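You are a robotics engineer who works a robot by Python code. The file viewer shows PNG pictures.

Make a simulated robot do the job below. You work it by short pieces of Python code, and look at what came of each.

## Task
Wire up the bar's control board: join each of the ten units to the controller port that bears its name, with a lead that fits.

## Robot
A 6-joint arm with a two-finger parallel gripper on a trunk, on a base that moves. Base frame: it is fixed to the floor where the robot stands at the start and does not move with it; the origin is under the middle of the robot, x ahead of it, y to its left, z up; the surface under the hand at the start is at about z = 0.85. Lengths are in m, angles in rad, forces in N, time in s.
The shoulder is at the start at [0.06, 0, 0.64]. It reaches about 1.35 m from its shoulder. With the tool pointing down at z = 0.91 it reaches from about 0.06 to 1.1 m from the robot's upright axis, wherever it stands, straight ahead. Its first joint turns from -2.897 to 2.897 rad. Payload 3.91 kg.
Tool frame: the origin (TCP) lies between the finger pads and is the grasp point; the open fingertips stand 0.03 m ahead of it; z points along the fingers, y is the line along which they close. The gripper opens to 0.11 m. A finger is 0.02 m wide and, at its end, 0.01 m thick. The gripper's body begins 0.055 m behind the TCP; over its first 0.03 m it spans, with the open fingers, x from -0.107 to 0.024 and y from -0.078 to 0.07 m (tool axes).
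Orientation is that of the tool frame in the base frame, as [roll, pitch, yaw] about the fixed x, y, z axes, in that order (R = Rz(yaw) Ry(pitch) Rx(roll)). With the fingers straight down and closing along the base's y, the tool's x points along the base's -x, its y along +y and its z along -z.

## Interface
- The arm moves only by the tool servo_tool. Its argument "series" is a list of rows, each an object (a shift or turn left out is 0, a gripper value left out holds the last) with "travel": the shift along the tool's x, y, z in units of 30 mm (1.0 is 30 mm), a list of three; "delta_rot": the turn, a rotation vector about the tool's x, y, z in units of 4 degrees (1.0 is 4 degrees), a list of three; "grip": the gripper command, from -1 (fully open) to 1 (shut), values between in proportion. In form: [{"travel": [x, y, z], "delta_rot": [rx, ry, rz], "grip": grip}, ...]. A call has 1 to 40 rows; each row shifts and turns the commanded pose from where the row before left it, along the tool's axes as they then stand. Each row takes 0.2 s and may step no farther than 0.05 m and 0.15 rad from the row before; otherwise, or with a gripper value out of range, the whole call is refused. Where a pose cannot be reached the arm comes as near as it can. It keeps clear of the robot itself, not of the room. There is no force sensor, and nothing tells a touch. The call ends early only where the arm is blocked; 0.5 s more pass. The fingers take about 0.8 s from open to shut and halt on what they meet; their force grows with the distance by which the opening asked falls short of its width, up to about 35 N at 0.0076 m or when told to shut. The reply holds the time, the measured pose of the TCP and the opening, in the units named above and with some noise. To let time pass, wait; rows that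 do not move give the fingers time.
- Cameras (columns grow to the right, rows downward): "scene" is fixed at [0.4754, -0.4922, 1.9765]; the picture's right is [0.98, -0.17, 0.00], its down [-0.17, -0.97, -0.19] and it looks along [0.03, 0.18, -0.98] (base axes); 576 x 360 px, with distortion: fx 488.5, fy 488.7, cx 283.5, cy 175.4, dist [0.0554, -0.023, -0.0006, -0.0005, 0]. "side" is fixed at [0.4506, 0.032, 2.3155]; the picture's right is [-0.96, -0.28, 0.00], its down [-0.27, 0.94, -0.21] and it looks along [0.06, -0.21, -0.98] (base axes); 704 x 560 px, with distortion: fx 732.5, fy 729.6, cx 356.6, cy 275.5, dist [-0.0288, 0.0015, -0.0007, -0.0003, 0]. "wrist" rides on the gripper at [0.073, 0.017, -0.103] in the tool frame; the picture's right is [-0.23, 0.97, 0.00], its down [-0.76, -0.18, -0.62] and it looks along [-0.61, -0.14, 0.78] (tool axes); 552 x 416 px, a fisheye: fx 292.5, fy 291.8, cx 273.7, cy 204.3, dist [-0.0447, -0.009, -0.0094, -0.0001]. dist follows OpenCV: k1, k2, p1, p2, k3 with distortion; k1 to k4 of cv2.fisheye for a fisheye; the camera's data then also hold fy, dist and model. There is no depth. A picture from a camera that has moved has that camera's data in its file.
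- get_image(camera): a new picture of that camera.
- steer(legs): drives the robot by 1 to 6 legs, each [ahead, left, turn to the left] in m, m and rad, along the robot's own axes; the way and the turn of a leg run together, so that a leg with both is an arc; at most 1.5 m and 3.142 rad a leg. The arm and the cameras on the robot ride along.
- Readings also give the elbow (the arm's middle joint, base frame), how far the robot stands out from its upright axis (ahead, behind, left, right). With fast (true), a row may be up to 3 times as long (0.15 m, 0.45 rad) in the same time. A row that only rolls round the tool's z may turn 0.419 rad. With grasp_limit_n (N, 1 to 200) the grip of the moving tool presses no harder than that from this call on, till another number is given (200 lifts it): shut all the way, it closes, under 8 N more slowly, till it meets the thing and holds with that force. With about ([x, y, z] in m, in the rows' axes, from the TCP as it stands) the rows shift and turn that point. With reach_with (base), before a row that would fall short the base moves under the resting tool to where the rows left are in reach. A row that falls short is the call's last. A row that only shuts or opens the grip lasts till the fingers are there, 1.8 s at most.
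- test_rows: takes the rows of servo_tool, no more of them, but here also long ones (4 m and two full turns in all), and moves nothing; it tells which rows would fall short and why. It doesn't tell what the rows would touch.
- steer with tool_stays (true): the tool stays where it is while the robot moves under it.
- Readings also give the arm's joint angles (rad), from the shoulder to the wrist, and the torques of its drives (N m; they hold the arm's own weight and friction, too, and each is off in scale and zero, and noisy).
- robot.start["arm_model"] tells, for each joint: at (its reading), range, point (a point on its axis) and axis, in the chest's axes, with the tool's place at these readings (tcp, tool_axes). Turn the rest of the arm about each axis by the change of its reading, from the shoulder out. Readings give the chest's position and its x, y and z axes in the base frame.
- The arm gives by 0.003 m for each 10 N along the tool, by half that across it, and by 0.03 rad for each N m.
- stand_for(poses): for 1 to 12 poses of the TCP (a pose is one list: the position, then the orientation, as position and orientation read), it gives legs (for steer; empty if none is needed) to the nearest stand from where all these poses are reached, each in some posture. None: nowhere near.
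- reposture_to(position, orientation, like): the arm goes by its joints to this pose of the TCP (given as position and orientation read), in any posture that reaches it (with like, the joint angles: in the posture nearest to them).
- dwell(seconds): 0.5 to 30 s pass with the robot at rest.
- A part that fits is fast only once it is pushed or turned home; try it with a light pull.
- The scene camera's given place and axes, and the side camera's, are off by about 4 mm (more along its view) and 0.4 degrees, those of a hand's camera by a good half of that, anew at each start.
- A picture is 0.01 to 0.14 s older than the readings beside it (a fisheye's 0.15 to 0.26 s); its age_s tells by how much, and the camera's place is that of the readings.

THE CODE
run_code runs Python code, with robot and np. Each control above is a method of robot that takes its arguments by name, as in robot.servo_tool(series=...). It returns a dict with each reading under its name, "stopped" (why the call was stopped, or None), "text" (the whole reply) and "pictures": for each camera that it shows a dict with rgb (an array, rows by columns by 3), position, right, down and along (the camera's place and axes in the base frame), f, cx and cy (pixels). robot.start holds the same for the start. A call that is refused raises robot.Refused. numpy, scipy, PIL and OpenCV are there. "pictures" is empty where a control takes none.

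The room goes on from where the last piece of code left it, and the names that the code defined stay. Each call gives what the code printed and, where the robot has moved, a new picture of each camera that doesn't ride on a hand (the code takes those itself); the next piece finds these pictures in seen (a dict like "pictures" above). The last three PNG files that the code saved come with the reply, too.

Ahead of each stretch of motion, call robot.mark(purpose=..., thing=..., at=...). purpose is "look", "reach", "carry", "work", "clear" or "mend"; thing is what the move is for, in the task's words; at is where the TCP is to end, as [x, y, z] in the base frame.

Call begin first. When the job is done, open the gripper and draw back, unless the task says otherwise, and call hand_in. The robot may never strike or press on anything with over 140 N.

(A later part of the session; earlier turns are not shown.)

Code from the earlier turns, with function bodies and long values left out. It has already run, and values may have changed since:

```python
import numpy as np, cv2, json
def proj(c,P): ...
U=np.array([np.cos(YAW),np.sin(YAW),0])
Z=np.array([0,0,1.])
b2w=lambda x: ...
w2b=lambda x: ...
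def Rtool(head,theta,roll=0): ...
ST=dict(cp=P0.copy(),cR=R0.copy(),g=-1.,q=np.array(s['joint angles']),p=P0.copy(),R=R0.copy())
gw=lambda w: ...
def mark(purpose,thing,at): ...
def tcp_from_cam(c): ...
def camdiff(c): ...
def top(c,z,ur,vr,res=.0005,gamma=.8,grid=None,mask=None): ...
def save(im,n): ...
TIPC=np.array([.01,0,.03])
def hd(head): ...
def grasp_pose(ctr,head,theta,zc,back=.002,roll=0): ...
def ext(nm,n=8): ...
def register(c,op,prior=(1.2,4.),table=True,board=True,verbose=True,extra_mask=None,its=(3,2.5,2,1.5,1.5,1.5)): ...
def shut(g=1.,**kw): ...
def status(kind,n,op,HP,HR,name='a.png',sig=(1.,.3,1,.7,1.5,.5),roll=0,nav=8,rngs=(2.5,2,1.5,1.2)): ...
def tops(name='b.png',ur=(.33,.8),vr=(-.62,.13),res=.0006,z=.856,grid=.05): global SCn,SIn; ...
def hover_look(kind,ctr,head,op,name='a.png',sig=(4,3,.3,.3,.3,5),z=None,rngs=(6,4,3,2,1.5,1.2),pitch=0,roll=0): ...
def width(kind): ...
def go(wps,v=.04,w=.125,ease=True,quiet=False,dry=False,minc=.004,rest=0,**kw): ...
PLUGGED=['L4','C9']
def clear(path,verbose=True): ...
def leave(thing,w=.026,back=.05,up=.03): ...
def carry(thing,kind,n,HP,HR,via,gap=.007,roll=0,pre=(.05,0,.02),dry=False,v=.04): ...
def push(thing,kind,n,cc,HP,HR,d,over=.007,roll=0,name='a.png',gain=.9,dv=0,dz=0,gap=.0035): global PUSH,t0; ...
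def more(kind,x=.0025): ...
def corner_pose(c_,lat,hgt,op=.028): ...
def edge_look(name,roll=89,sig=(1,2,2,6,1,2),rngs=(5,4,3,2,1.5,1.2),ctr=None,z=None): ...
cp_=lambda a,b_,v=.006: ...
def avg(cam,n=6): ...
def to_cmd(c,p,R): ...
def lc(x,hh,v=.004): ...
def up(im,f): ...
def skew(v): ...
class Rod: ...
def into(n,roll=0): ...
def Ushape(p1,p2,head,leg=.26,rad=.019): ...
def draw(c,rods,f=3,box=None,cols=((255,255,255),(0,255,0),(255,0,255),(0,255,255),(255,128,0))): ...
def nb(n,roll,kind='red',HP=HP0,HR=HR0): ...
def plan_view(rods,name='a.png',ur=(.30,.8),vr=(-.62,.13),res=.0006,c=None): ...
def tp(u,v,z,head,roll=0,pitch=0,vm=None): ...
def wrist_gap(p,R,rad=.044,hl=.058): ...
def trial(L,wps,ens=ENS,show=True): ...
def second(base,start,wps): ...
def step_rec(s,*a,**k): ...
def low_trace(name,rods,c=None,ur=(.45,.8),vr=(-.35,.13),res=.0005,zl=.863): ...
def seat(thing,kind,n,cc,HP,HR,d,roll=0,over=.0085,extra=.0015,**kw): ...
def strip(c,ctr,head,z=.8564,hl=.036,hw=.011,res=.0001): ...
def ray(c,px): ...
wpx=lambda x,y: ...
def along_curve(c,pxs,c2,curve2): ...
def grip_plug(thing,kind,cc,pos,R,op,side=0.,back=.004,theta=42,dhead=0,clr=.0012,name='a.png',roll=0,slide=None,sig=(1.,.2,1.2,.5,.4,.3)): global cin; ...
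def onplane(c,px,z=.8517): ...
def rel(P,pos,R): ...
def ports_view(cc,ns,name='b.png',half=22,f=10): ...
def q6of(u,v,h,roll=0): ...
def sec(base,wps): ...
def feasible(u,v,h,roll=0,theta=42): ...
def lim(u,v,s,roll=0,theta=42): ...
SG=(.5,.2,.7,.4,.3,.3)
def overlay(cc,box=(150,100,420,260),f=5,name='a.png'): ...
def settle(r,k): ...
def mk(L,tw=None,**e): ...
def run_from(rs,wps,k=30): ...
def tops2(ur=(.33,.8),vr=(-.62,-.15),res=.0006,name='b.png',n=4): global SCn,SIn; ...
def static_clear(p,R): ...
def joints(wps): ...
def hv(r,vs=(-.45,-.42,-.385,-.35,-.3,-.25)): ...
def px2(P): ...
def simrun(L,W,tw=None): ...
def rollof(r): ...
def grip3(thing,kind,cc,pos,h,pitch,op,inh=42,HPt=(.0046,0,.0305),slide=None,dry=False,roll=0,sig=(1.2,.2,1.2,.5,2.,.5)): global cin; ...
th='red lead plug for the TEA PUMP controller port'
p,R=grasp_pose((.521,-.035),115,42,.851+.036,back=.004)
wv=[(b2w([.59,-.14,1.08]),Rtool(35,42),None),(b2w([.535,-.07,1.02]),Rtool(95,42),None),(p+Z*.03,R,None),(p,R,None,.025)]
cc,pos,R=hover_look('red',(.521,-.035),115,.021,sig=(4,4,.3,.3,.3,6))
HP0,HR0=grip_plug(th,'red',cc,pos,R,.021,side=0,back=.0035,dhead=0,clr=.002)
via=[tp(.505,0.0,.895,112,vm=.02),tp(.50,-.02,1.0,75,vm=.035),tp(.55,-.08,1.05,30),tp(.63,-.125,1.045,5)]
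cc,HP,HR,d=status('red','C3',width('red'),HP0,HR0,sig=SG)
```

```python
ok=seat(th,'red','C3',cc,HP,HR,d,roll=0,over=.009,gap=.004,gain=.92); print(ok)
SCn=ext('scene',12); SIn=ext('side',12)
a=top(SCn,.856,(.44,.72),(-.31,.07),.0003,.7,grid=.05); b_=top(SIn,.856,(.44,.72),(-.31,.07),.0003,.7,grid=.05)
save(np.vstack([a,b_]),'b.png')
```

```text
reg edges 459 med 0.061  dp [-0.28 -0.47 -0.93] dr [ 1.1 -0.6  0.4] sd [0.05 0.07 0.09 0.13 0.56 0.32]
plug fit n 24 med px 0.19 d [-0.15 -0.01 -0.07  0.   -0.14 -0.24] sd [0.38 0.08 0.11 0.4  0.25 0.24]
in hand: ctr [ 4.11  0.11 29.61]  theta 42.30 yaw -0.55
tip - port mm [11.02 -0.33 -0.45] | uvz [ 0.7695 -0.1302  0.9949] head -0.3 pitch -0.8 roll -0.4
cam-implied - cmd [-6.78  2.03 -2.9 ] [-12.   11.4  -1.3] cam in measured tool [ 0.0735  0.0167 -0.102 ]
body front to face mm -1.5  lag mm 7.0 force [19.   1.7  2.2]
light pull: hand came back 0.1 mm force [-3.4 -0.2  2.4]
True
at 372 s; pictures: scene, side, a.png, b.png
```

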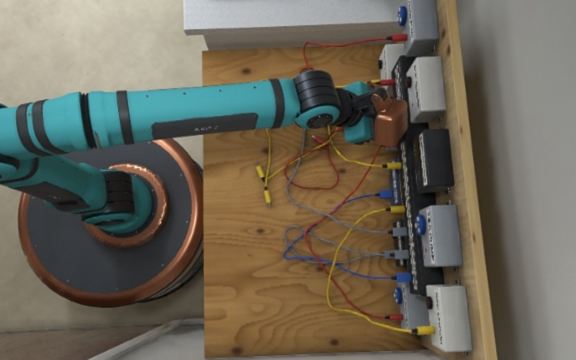

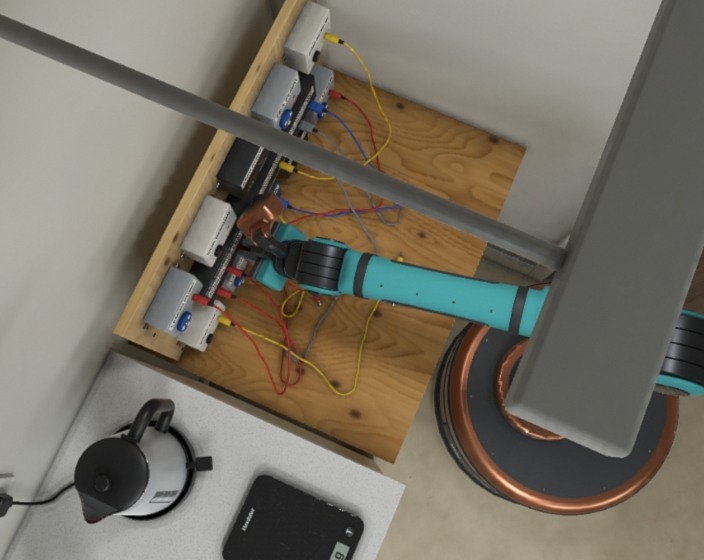

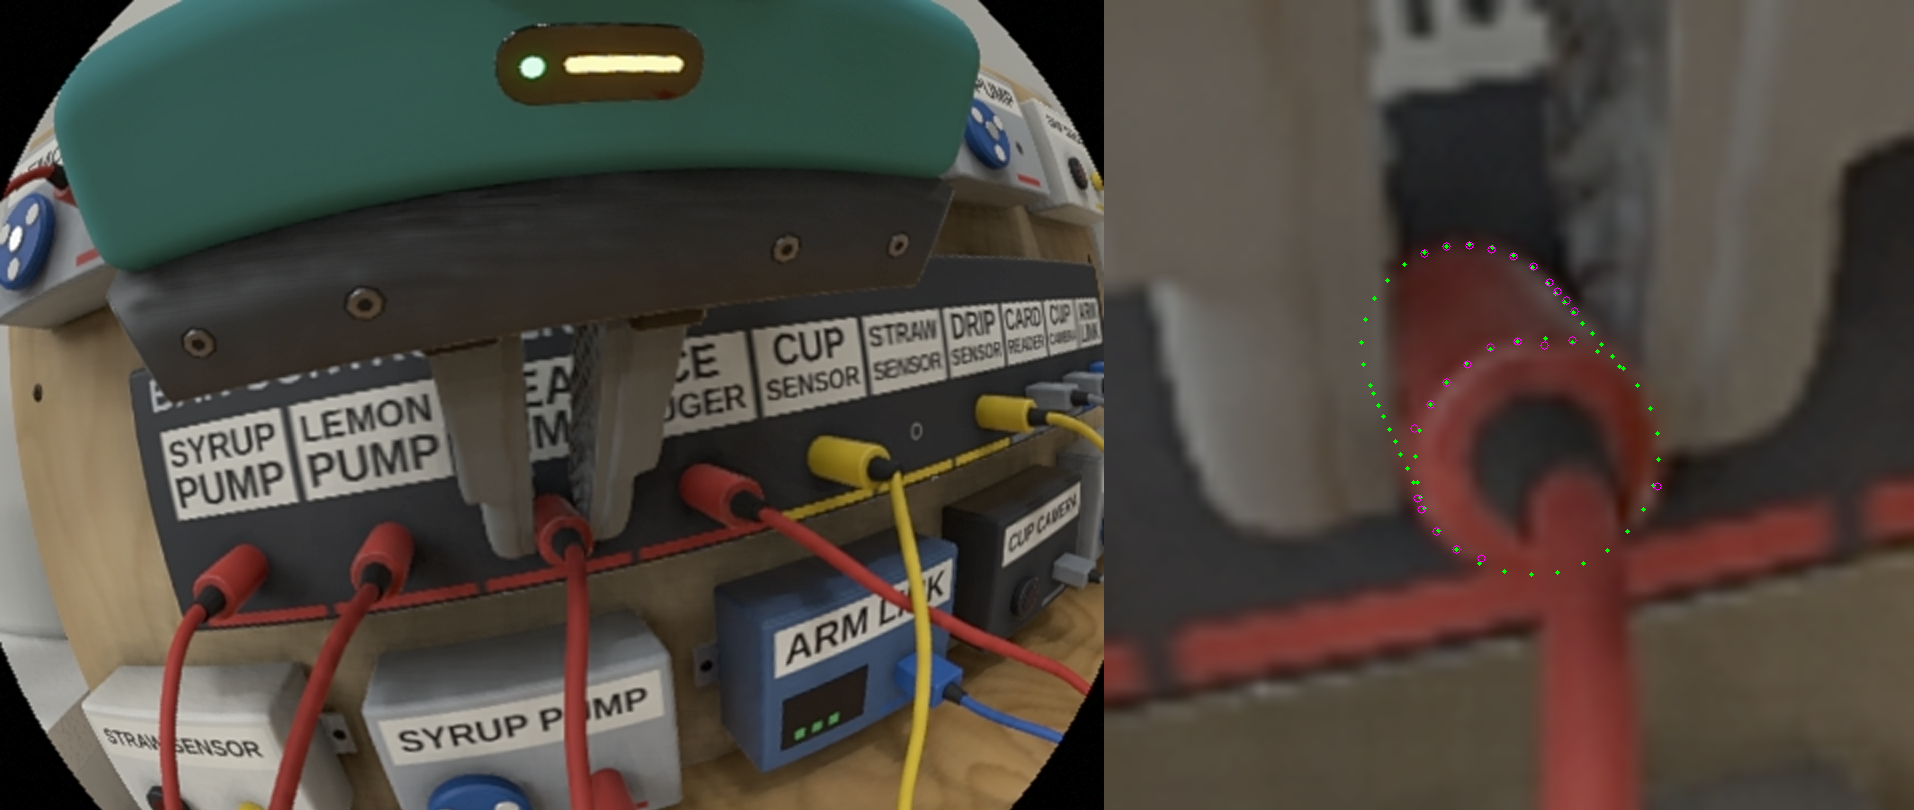

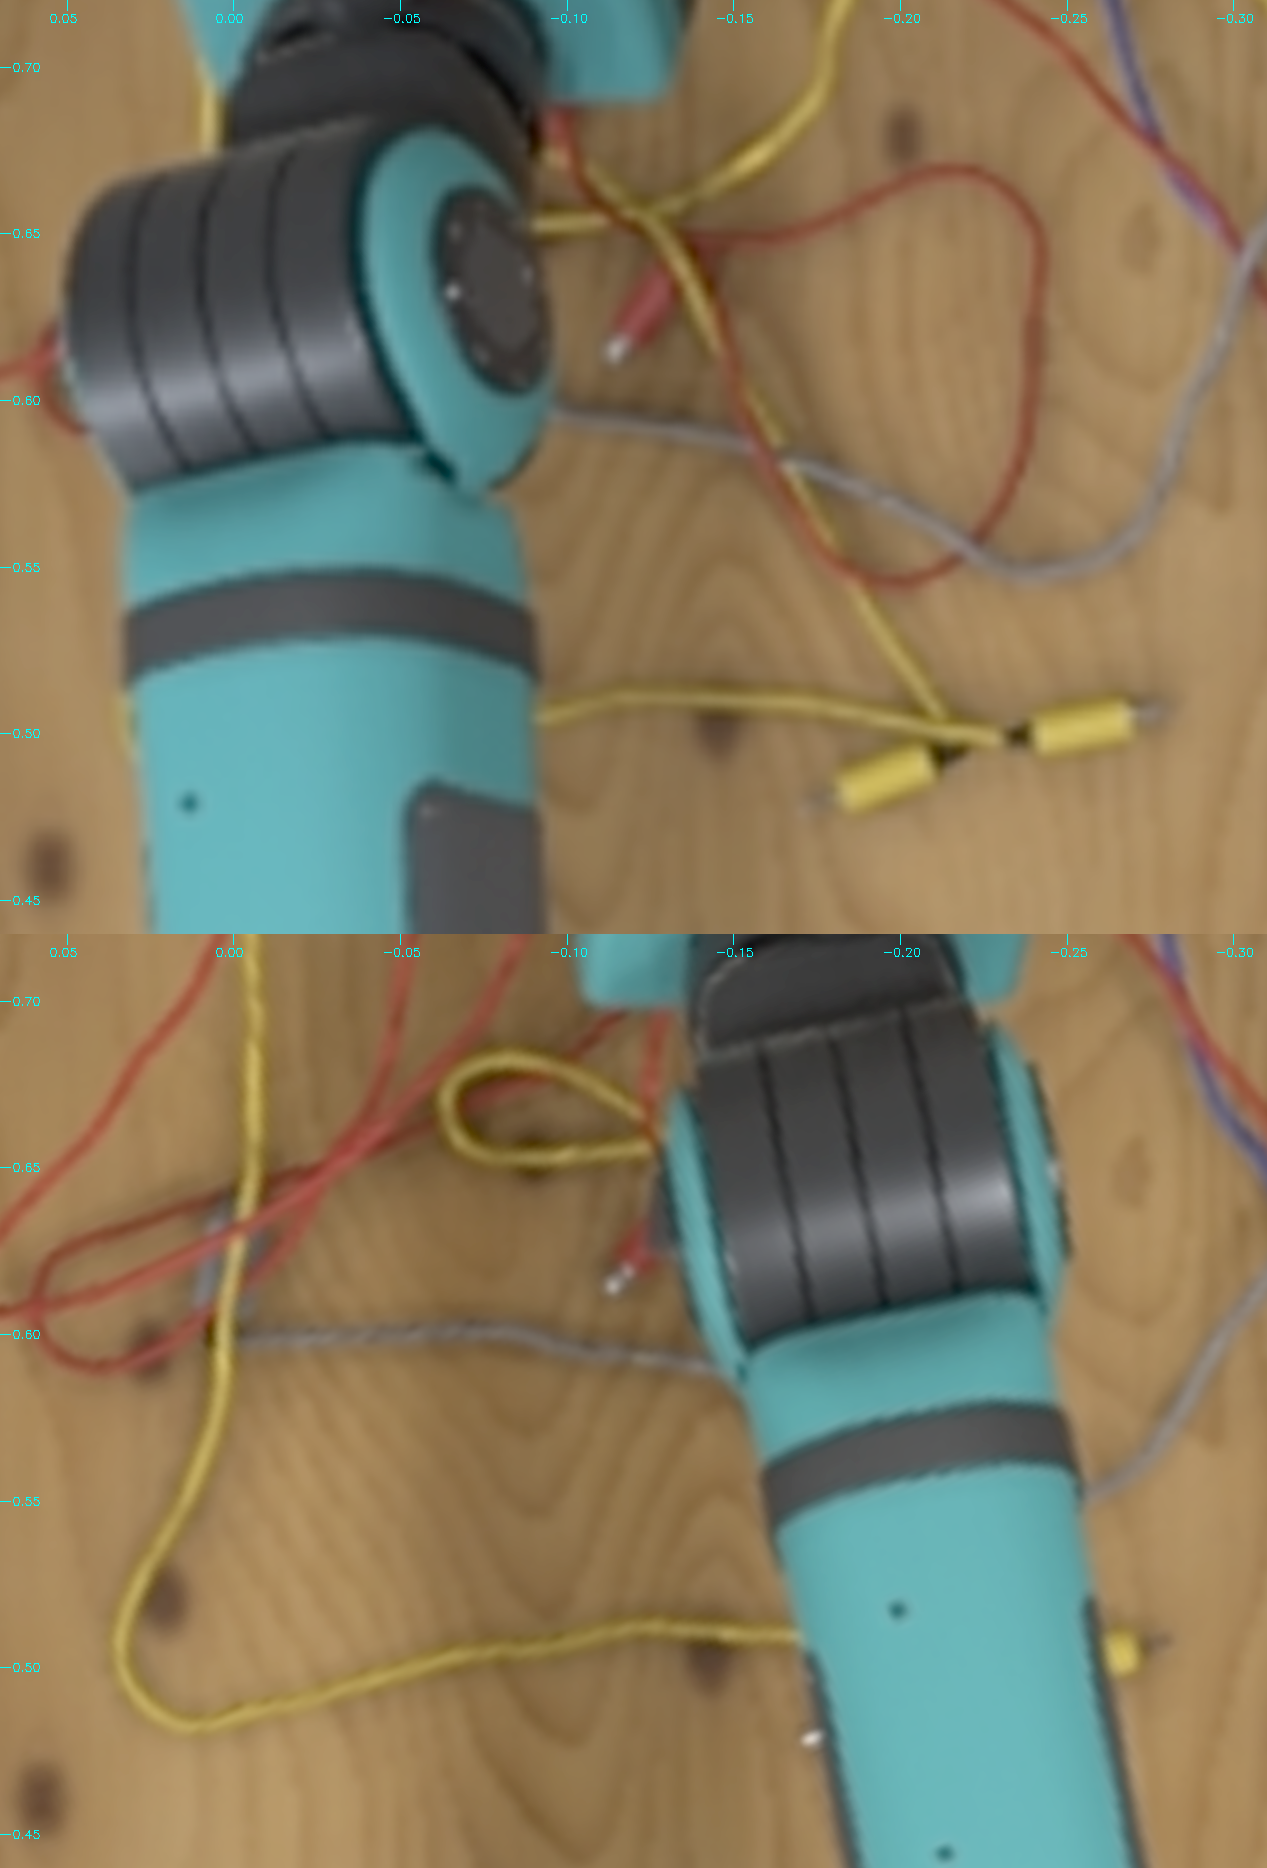

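```python
PLUGGED.append('C3')
```

```text
at 372 s; pictures: none, as the robot has not moved
```

```python
leave(th,.021)
th='red lead of the TEA PUMP, whose free plug lies under other leads'
p,R=grasp_pose((.635,-.24),3,42,.851+.026,back=.022)
pg,_=grasp_pose((.635,-.24),3,42,.851,back=0)
mark('mend',th,pg); go([(b2w([.595,-.20,1.02]),Rtool(2,42),None),(p-U*.012+Z*.04,R,None),(p,R,None,.025)],rest=2)
c=avg('wrist',8); cc=register(c,.021,board=False,prior=(1.5,5)); camdiff(cc)
save((255*(up(c['rgb'],3)/255.)**.8).astype(np.uint8)[::-1,::-1],'a.png')
save(top(cc,.852,(.55,.72),(-.32,-.08),.0002,.7,grid=.01),'b.png')
```

```text
opening 0.0207 t 372.9 None
rows 11 max dq 0.14 min|q6| 0.34 bad 0 q end [ 0.24 -0.28  0.    2.27  0.36  0.34 -0.44]
clear wall 0.272 table 0.055 face 0.072 counter 0.209 plugs/knobs 0.095
t 376.5 tcp(b) [ 0.5985 -0.242   0.901 ] err mm [ 1.1 -0.1 -3.5] rot mrad [-5.6 -2.6 -1.5] open 0.0207
reg wood 8448 ncc 0.55  dp [ 1.08 -1.38  0.11] dr [ 1.2 -4.8  1.4] sd [0.31 0.33 0.18 0.66 0.94 1.42]
cam-implied - cmd [ 0.55 -0.87 -1.7 ] [-6.1 -8.6 -2.1] cam in measured tool [ 0.0726  0.0162 -0.1042]
at 377 s; pictures: scene, side, a.png, b.png
```

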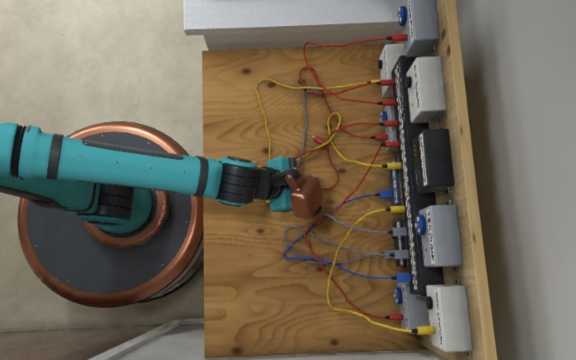

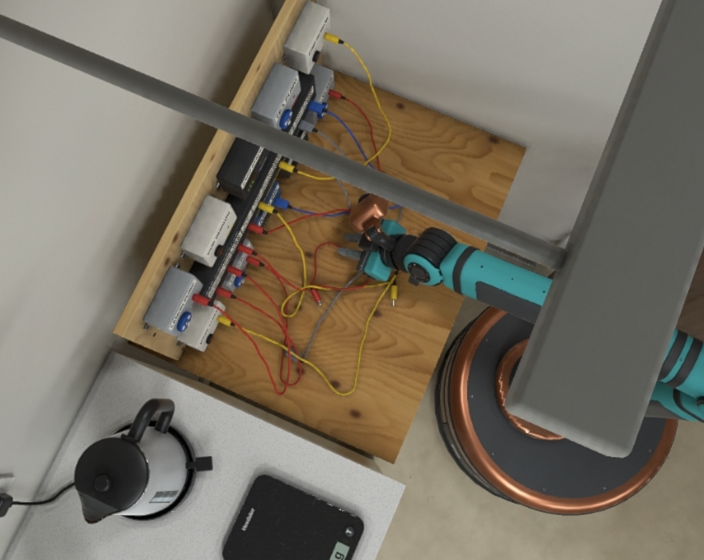

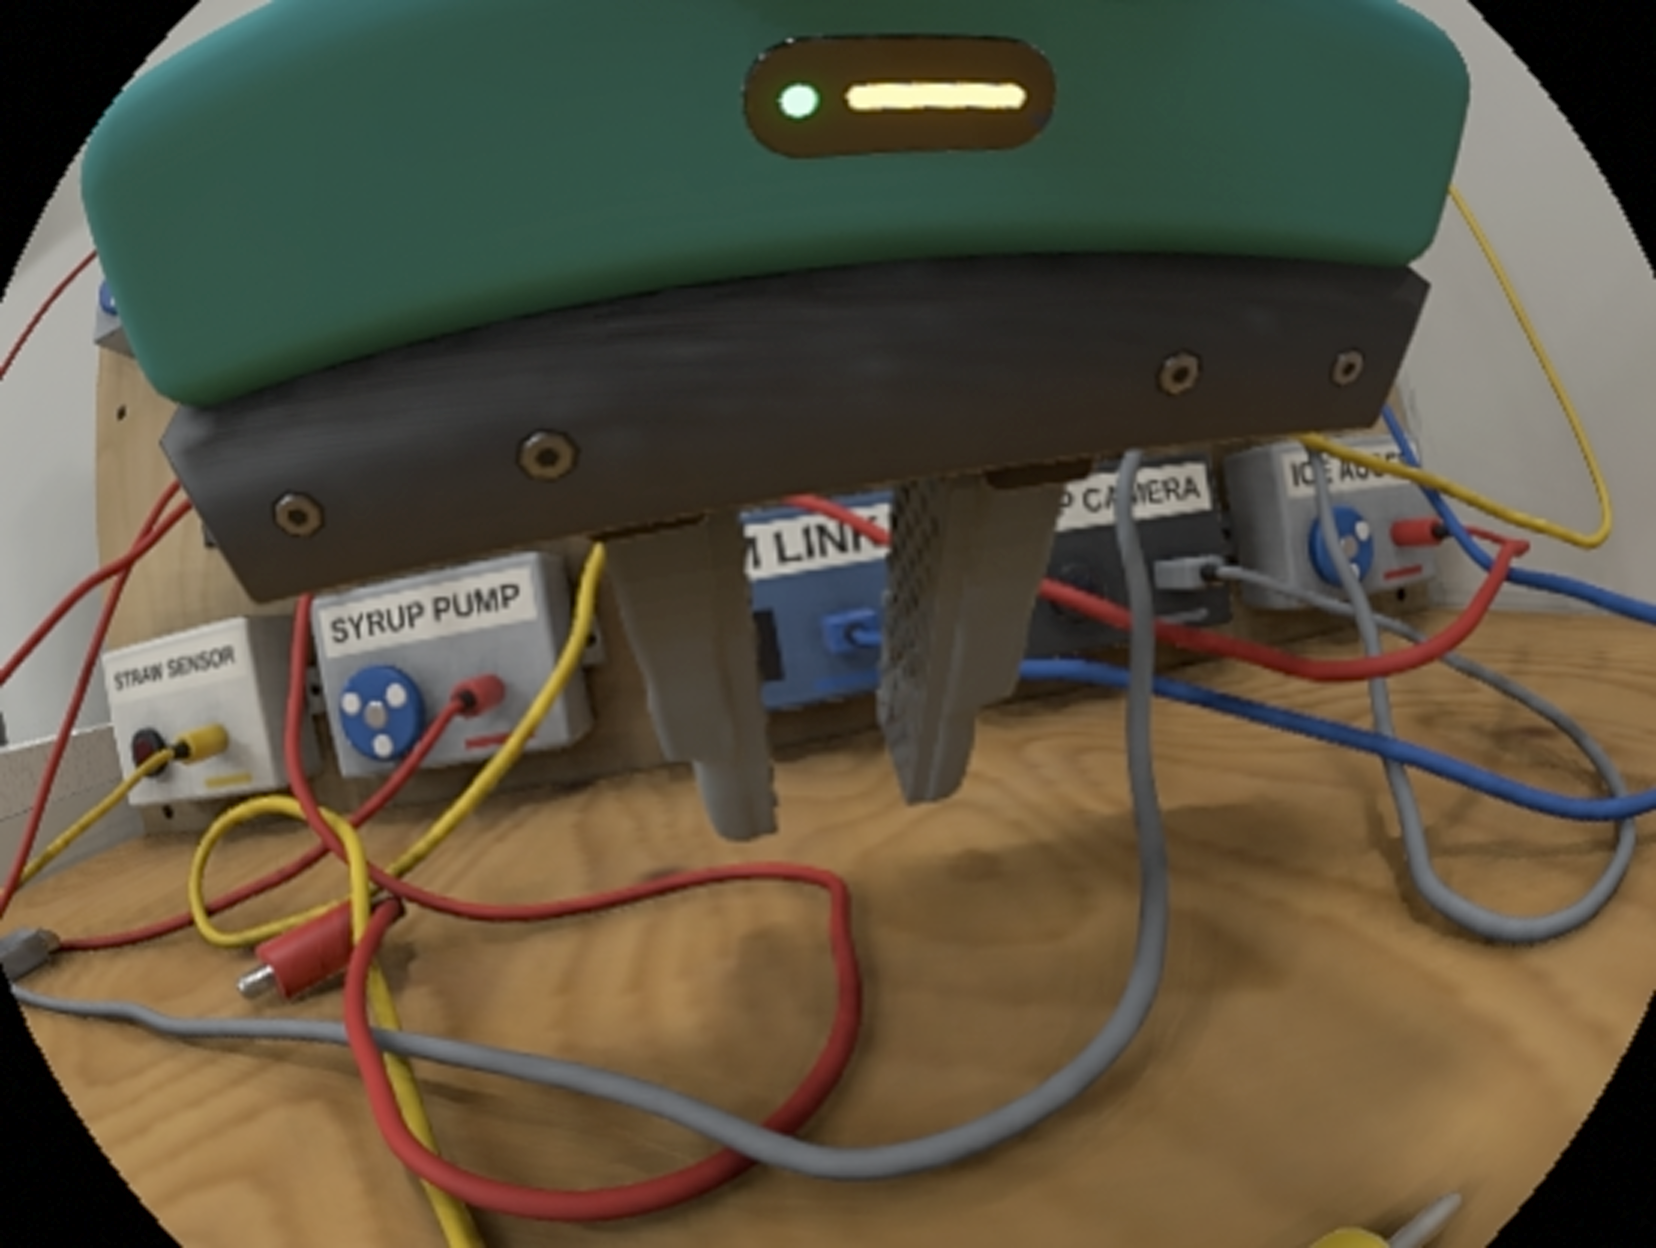

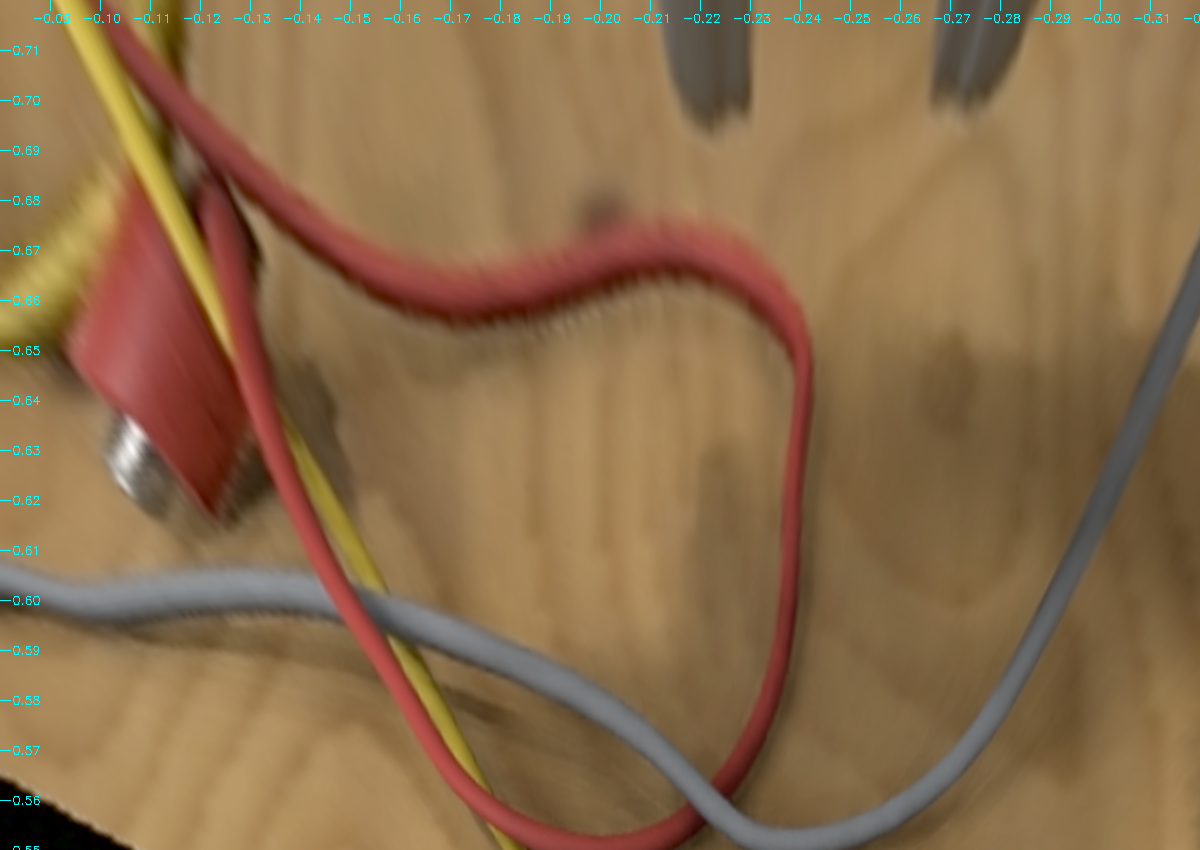

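```python
def s2(P): P=np.array(P,float); return np.c_[.72-P[:,1]*.0003,.07-P[:,0]*.0003]
cD=s2([(690,235),(715,310),(730,370),(745,415),(770,470),(800,520),(830,560),(870,580),(910,580),(950,562),(985,525),(1015,470),(1030,400),(1035,300),(1040,240)])
cG=s2([(560,155),(600,185),(650,220),(690,275),(715,345),(755,410),(790,470),(830,540),(870,610),(940,710)])
cY=s2([(400,405),(560,412),(700,435),(790,465),(890,505),(970,550),(1040,575),(1110,560),(1160,500),(1200,390),(1240,280)])
f=lambda P:[(x/1.5,y/1.5) for x,y in P]
TD=along_curve(cc,f([(385,912),(362,955),(355,1000),(365,1050),(385,1120),(420,1170),(480,1198),(560,1205),(660,1185),(750,1148),(820,1085),(850,1000),(840,920)]),SCn,cD)
TG=along_curve(cc,f([(335,820),(358,865),(362,920),(378,990),(392,1045),(412,1120),(440,1200)]),SCn,cG)
TY=along_curve(cc,f([(200,1028),(330,1032),(450,1052),(600,1088),(720,1130),(850,1162),(1000,1135),(1130,1020),(1152,880)]),SCn,cY)
np.set_printoptions(suppress=True,linewidth=150)
print(TD.round(4)); print(TG.round(4)); print(TY.round(4))
S2=ext('side',12); S3=ext('scene',12)
save(np.hstack([top(c_,.856,(.53,.72),(-.22,-.03),.0002,.7,grid=.02) for c_ in (S3,S2)]),'b.png')
full=(255*(cc['rgb']/255.)**.8).astype(np.uint8)[::-1,::-1]
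save(up(np.ascontiguousarray(full[250:416,40:240]),7),'a.png')
```

```text
[[ 0.6449 -0.1396  0.8607]
 [ 0.5544 -0.1832  0.885 ]
 [ 0.5889 -0.1582  0.864 ]
 [ 0.5646 -0.172   0.8673]
 [ 0.5613 -0.1724  0.8578]
 [ 0.6265 -0.1319  0.7999]
 [ 0.5466 -0.1899  0.8559]
 [ 0.546  -0.1996  0.8552]
 [ 0.5495 -0.2107  0.8547]
 [ 0.5581 -0.2206  0.8524]
 [ 0.5728 -0.2301  0.8507]
 [ 0.5934 -0.2369  0.8523]
 [ 0.6409 -0.2398  0.8467]]
[[ 0.6542 -0.1278  0.8813]
 [ 0.593  -0.1649  0.8855]
 [ 0.6427 -0.1339  0.86  ]
 [ 0.5857 -0.1653  0.867 ]
 [ 0.578  -0.1687  0.8611]
 [ 0.5703 -0.1712  0.852 ]
 [ 0.5568 -0.1777  0.847 ]]
[[ 0.5939 -0.1127  0.8549]
 [ 0.5853 -0.1529  0.8597]
 [ 0.5756 -0.1793  0.8609]
 [ 0.5656 -0.2031  0.8594]
 [ 0.557  -0.2179  0.8566]
 [ 0.5511 -0.2319  0.853 ]
 [ 0.5488 -0.2485  0.8539]
 [ 0.557  -0.2676  0.8592]
 [ 0.5599 -0.2726  0.8758]]
at 377 s; pictures: b.png, a.png
```

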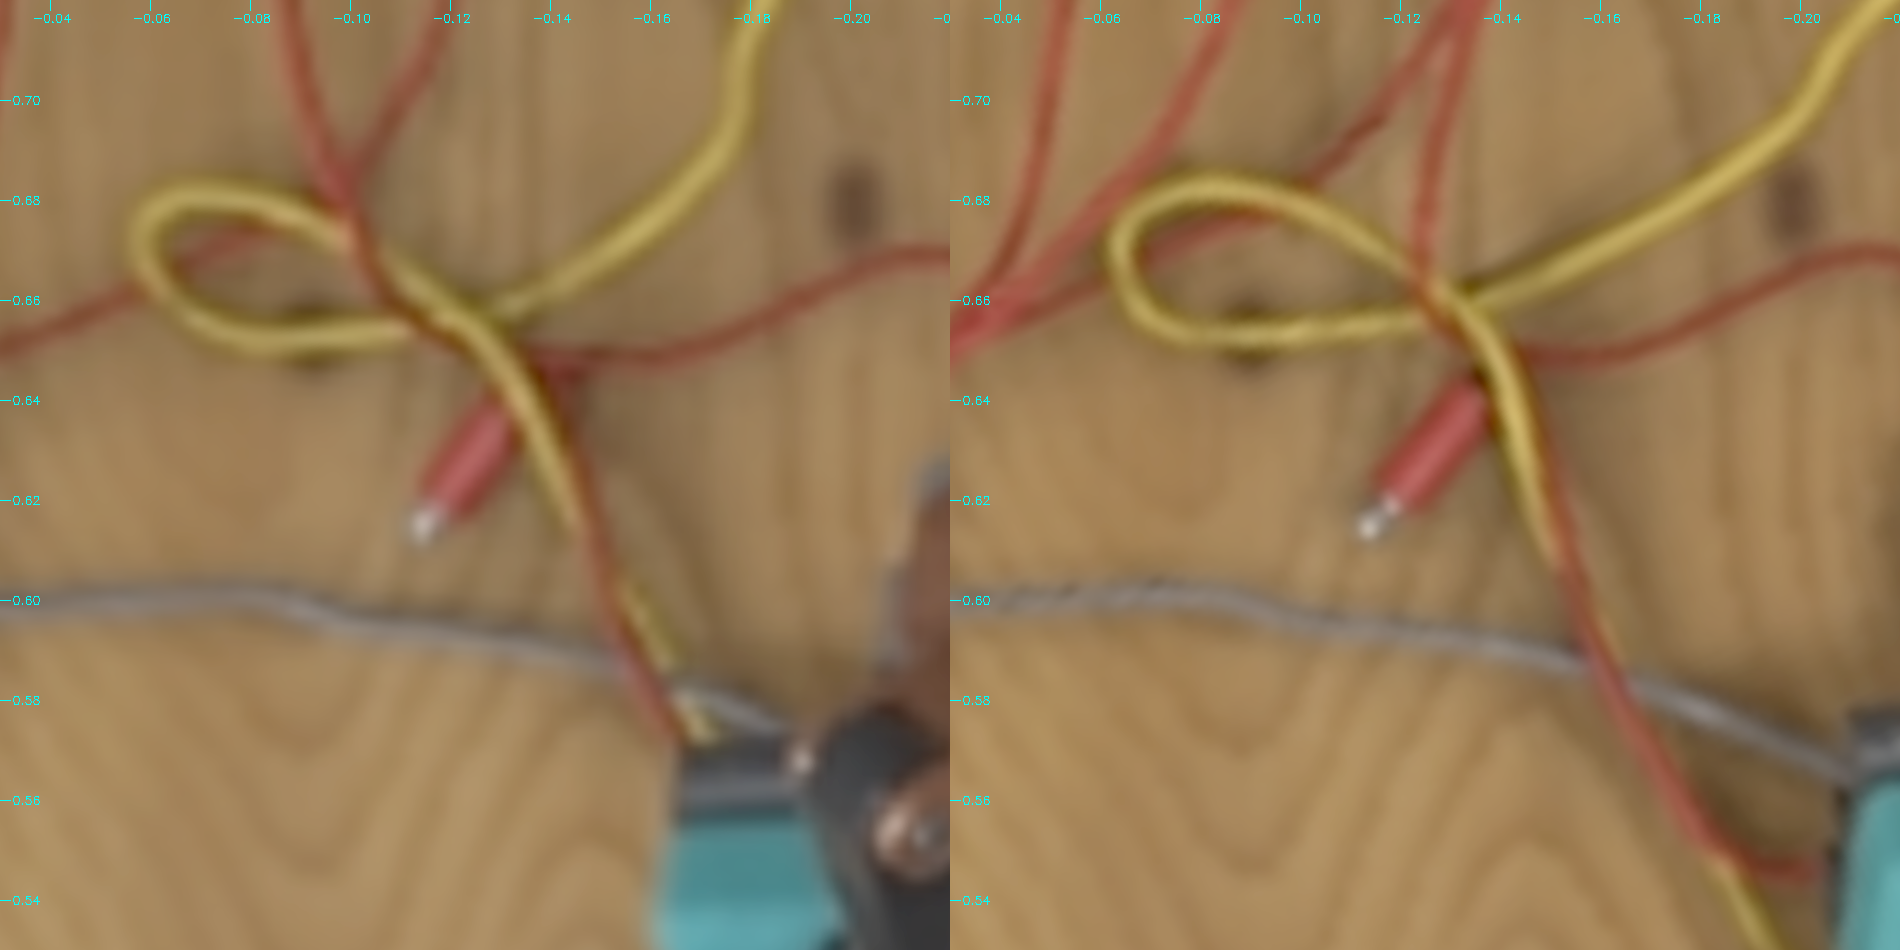

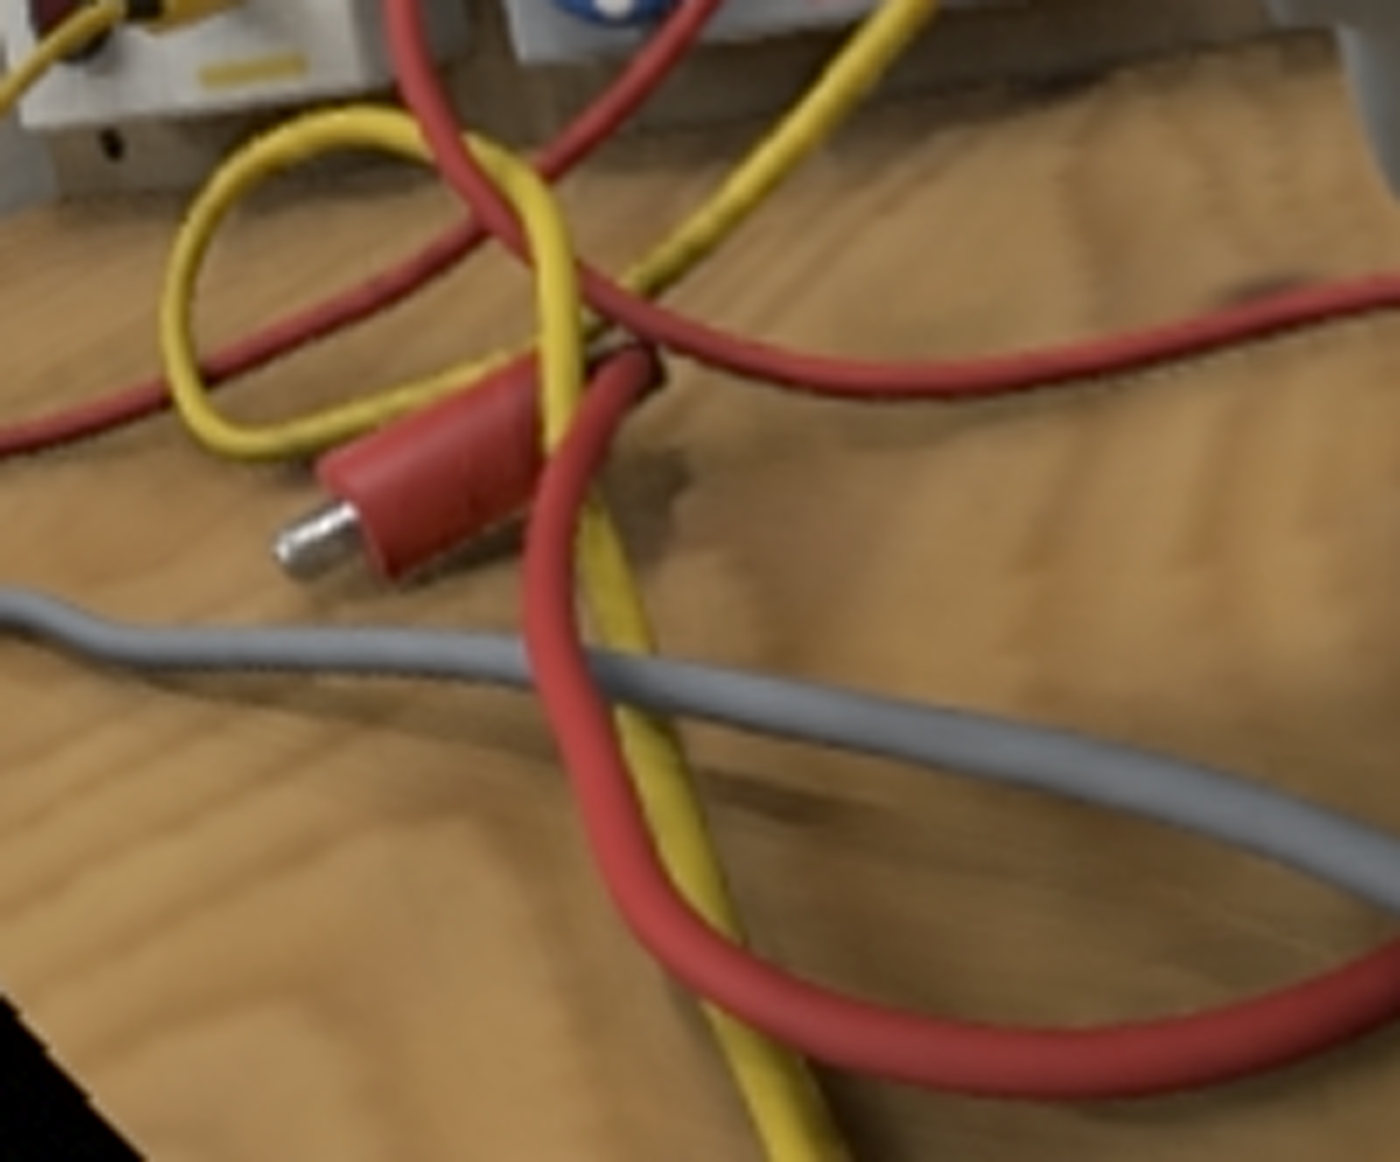

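```python
cc_old=cc
P0=(.568,-.1685)
pg,Rg=grasp_pose(P0,28,42,.8565,back=0); p,R=to_cmd(cc,pg+Z*.02-hd(28)*.004,Rg)
mark('mend',th,pg); go([((ST['cp']+p)/2+Z*.008,Rtool(16,42),gw(.016),.025),(p,R,gw(.012),.02)],rest=2)
c=avg('wrist',8); cc=register(c,.012,board=False,prior=(1.5,5)); camdiff(cc)
I=np.ascontiguousarray((255*(up(c['rgb'],3)/255.)**.8).astype(np.uint8))
for z_ in (.852,.856,.860,.864):
    q=(proj(cc,b2w([[*P0,z_]]))[0]+.5)*3-.5; cv2.circle(I,(int(q[0]),int(q[1])),3,(0,255,255),-1)
save(I[::-1,::-1],'a.png')
```

```text
rows 8 max dq 0.19 min|q6| 0.36 bad 0 q end [ 0.25 -0.34  0.    2.31  0.83  0.61 -1.16]
clear wall 0.273 table 0.056 face 0.170 counter 0.274 plugs/knobs 0.131
t 378.3 tcp(b) [ 0.5513 -0.176   0.9023] err mm [ 1.2  0.8 -3.4] rot mrad [-11.3  -6.5  -1.4] open 0.0115
reg wood 9789 ncc 0.70  dp [ 0.63 -1.23 -0.31] dr [ 2.2 -5.5  0. ] sd [0.24 0.3  0.16 0.51 0.88 1.22]
cam-implied - cmd [ 1.07  0.45 -3.32] [ -8.  -13.8  -0.3] cam in measured tool [ 0.0739  0.0165 -0.1027]
at 378 s; pictures: scene, side, a.png
```

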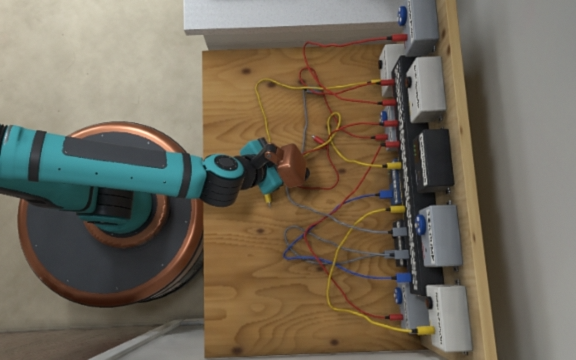

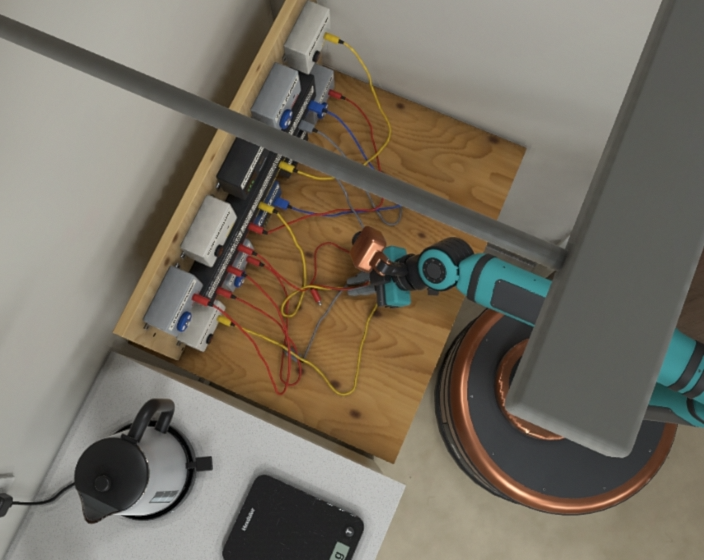

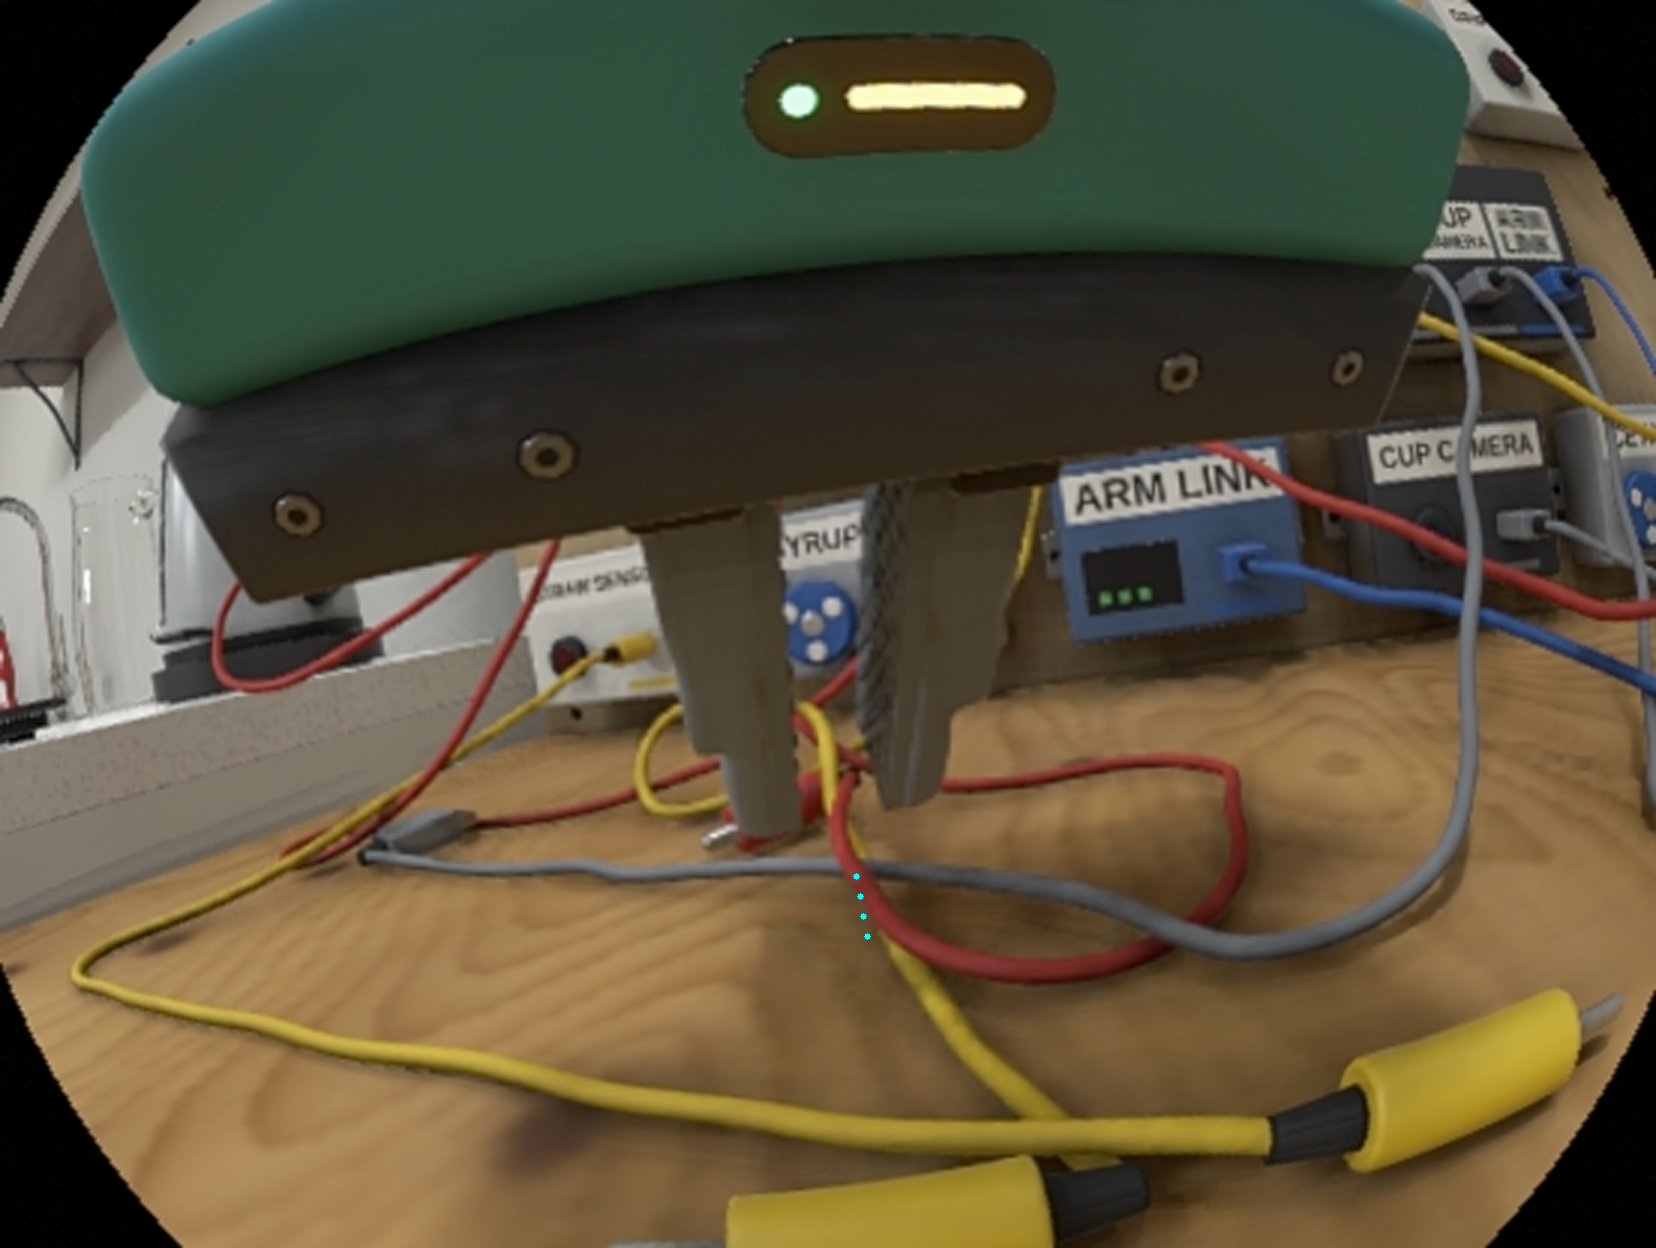

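```python
def tri2(cA,pA,cB,pB):
    Q=np.array([wpx(x/1.5,y/1.5) for x,y in pB]); Q=np.vstack([Q[i]*(1-t)+Q[i+1]*t for i in range(len(Q)-1) for t in np.arange(0,1,.02)]); out=[]
    for x,y in pA:
        o,dv=ray(cA,wpx(x/1.5,y/1.5)); P=o+dv*np.arange(.05,.3,.0002)[:,None]; e=np.linalg.norm(proj(cB,b2w(P))[:,None]-Q[None],axis=2).min(1); out.append([*P[e.argmin()],e.min()])
    return np.array(out)
print(tri2(cc_old,[(355,1000),(365,1050),(375,1090),(387,1125),(420,1170),(480,1198)],cc,[(850,780),(840,820),(845,855),(862,888),(885,920),(915,945),(960,963),(1040,970)]).round(4))
print(tri2(cc_old,[(378,990),(392,1045),(402,1085),(412,1120),(440,1200)],cc,[(825,740),(830,800),(850,840),(872,885),(895,945),(925,990),(965,1040)]).round(4))
print(tri2(cc,[(820,866),(900,872),(980,882),(1050,893)],cc_old,[(200,1028),(330,1032),(450,1052),(600,1088),(720,1130),(850,1162)]).round(4))
```

```text
[[ 0.5852 -0.1605  0.8656  0.042 ]
 [ 0.574  -0.1659  0.8623  0.0963]
 [ 0.5626 -0.1722  0.862   0.1002]
 [ 0.5539 -0.1773  0.8619  0.1216]
 [ 0.5453 -0.1845  0.8611  0.0373]
 [ 0.5426 -0.1921  0.8592  0.0306]]
[[ 0.6043 -0.1544  0.8589  0.0073]
 [ 0.5856 -0.1641  0.8571  0.1532]
 [ 0.5747 -0.1695  0.8558  0.0654]
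 [ 0.5673 -0.1731  0.854   0.1919]
 [ 0.5487 -0.1829  0.8536  0.034 ]]
[[ 0.5854 -0.1547  0.8594  0.0881]
 [ 0.5793 -0.173   0.8598  0.2804]
 [ 0.5724 -0.1893  0.8597  0.3655]
 [ 0.5658 -0.2023  0.8595  0.1582]]
at 378 s; pictures: none, as the robot has not moved
```

```python
pg,Rg=grasp_pose((.567,-.1697),28,42,.8572,back=0); p,R=to_cmd(cc,pg,Rg)
go([(p,R,None,.01)],quiet=True); shut()
c=avg('wrist',6); c2=register(c,.004,board=False,prior=(1.5,5)); pt,Rt=tcp_from_cam(c2); print(w2b(pt+Rt@TIPC))
save((255*(up(c['rgb'],3)/255.)**.8).astype(np.uint8)[::-1,::-1],'a.png')
```

```text
opening 0.0013 t 380.0 None
reg wood 7632 ncc 0.68  dp [ 1.47 -1.56  0.18] dr [ 1.8 -3.   2.3] sd [0.25 0.31 0.16 0.52 1.02 1.44]
[ 0.5679 -0.1707  0.858 ]
at 380 s; pictures: scene, side, a.png
```

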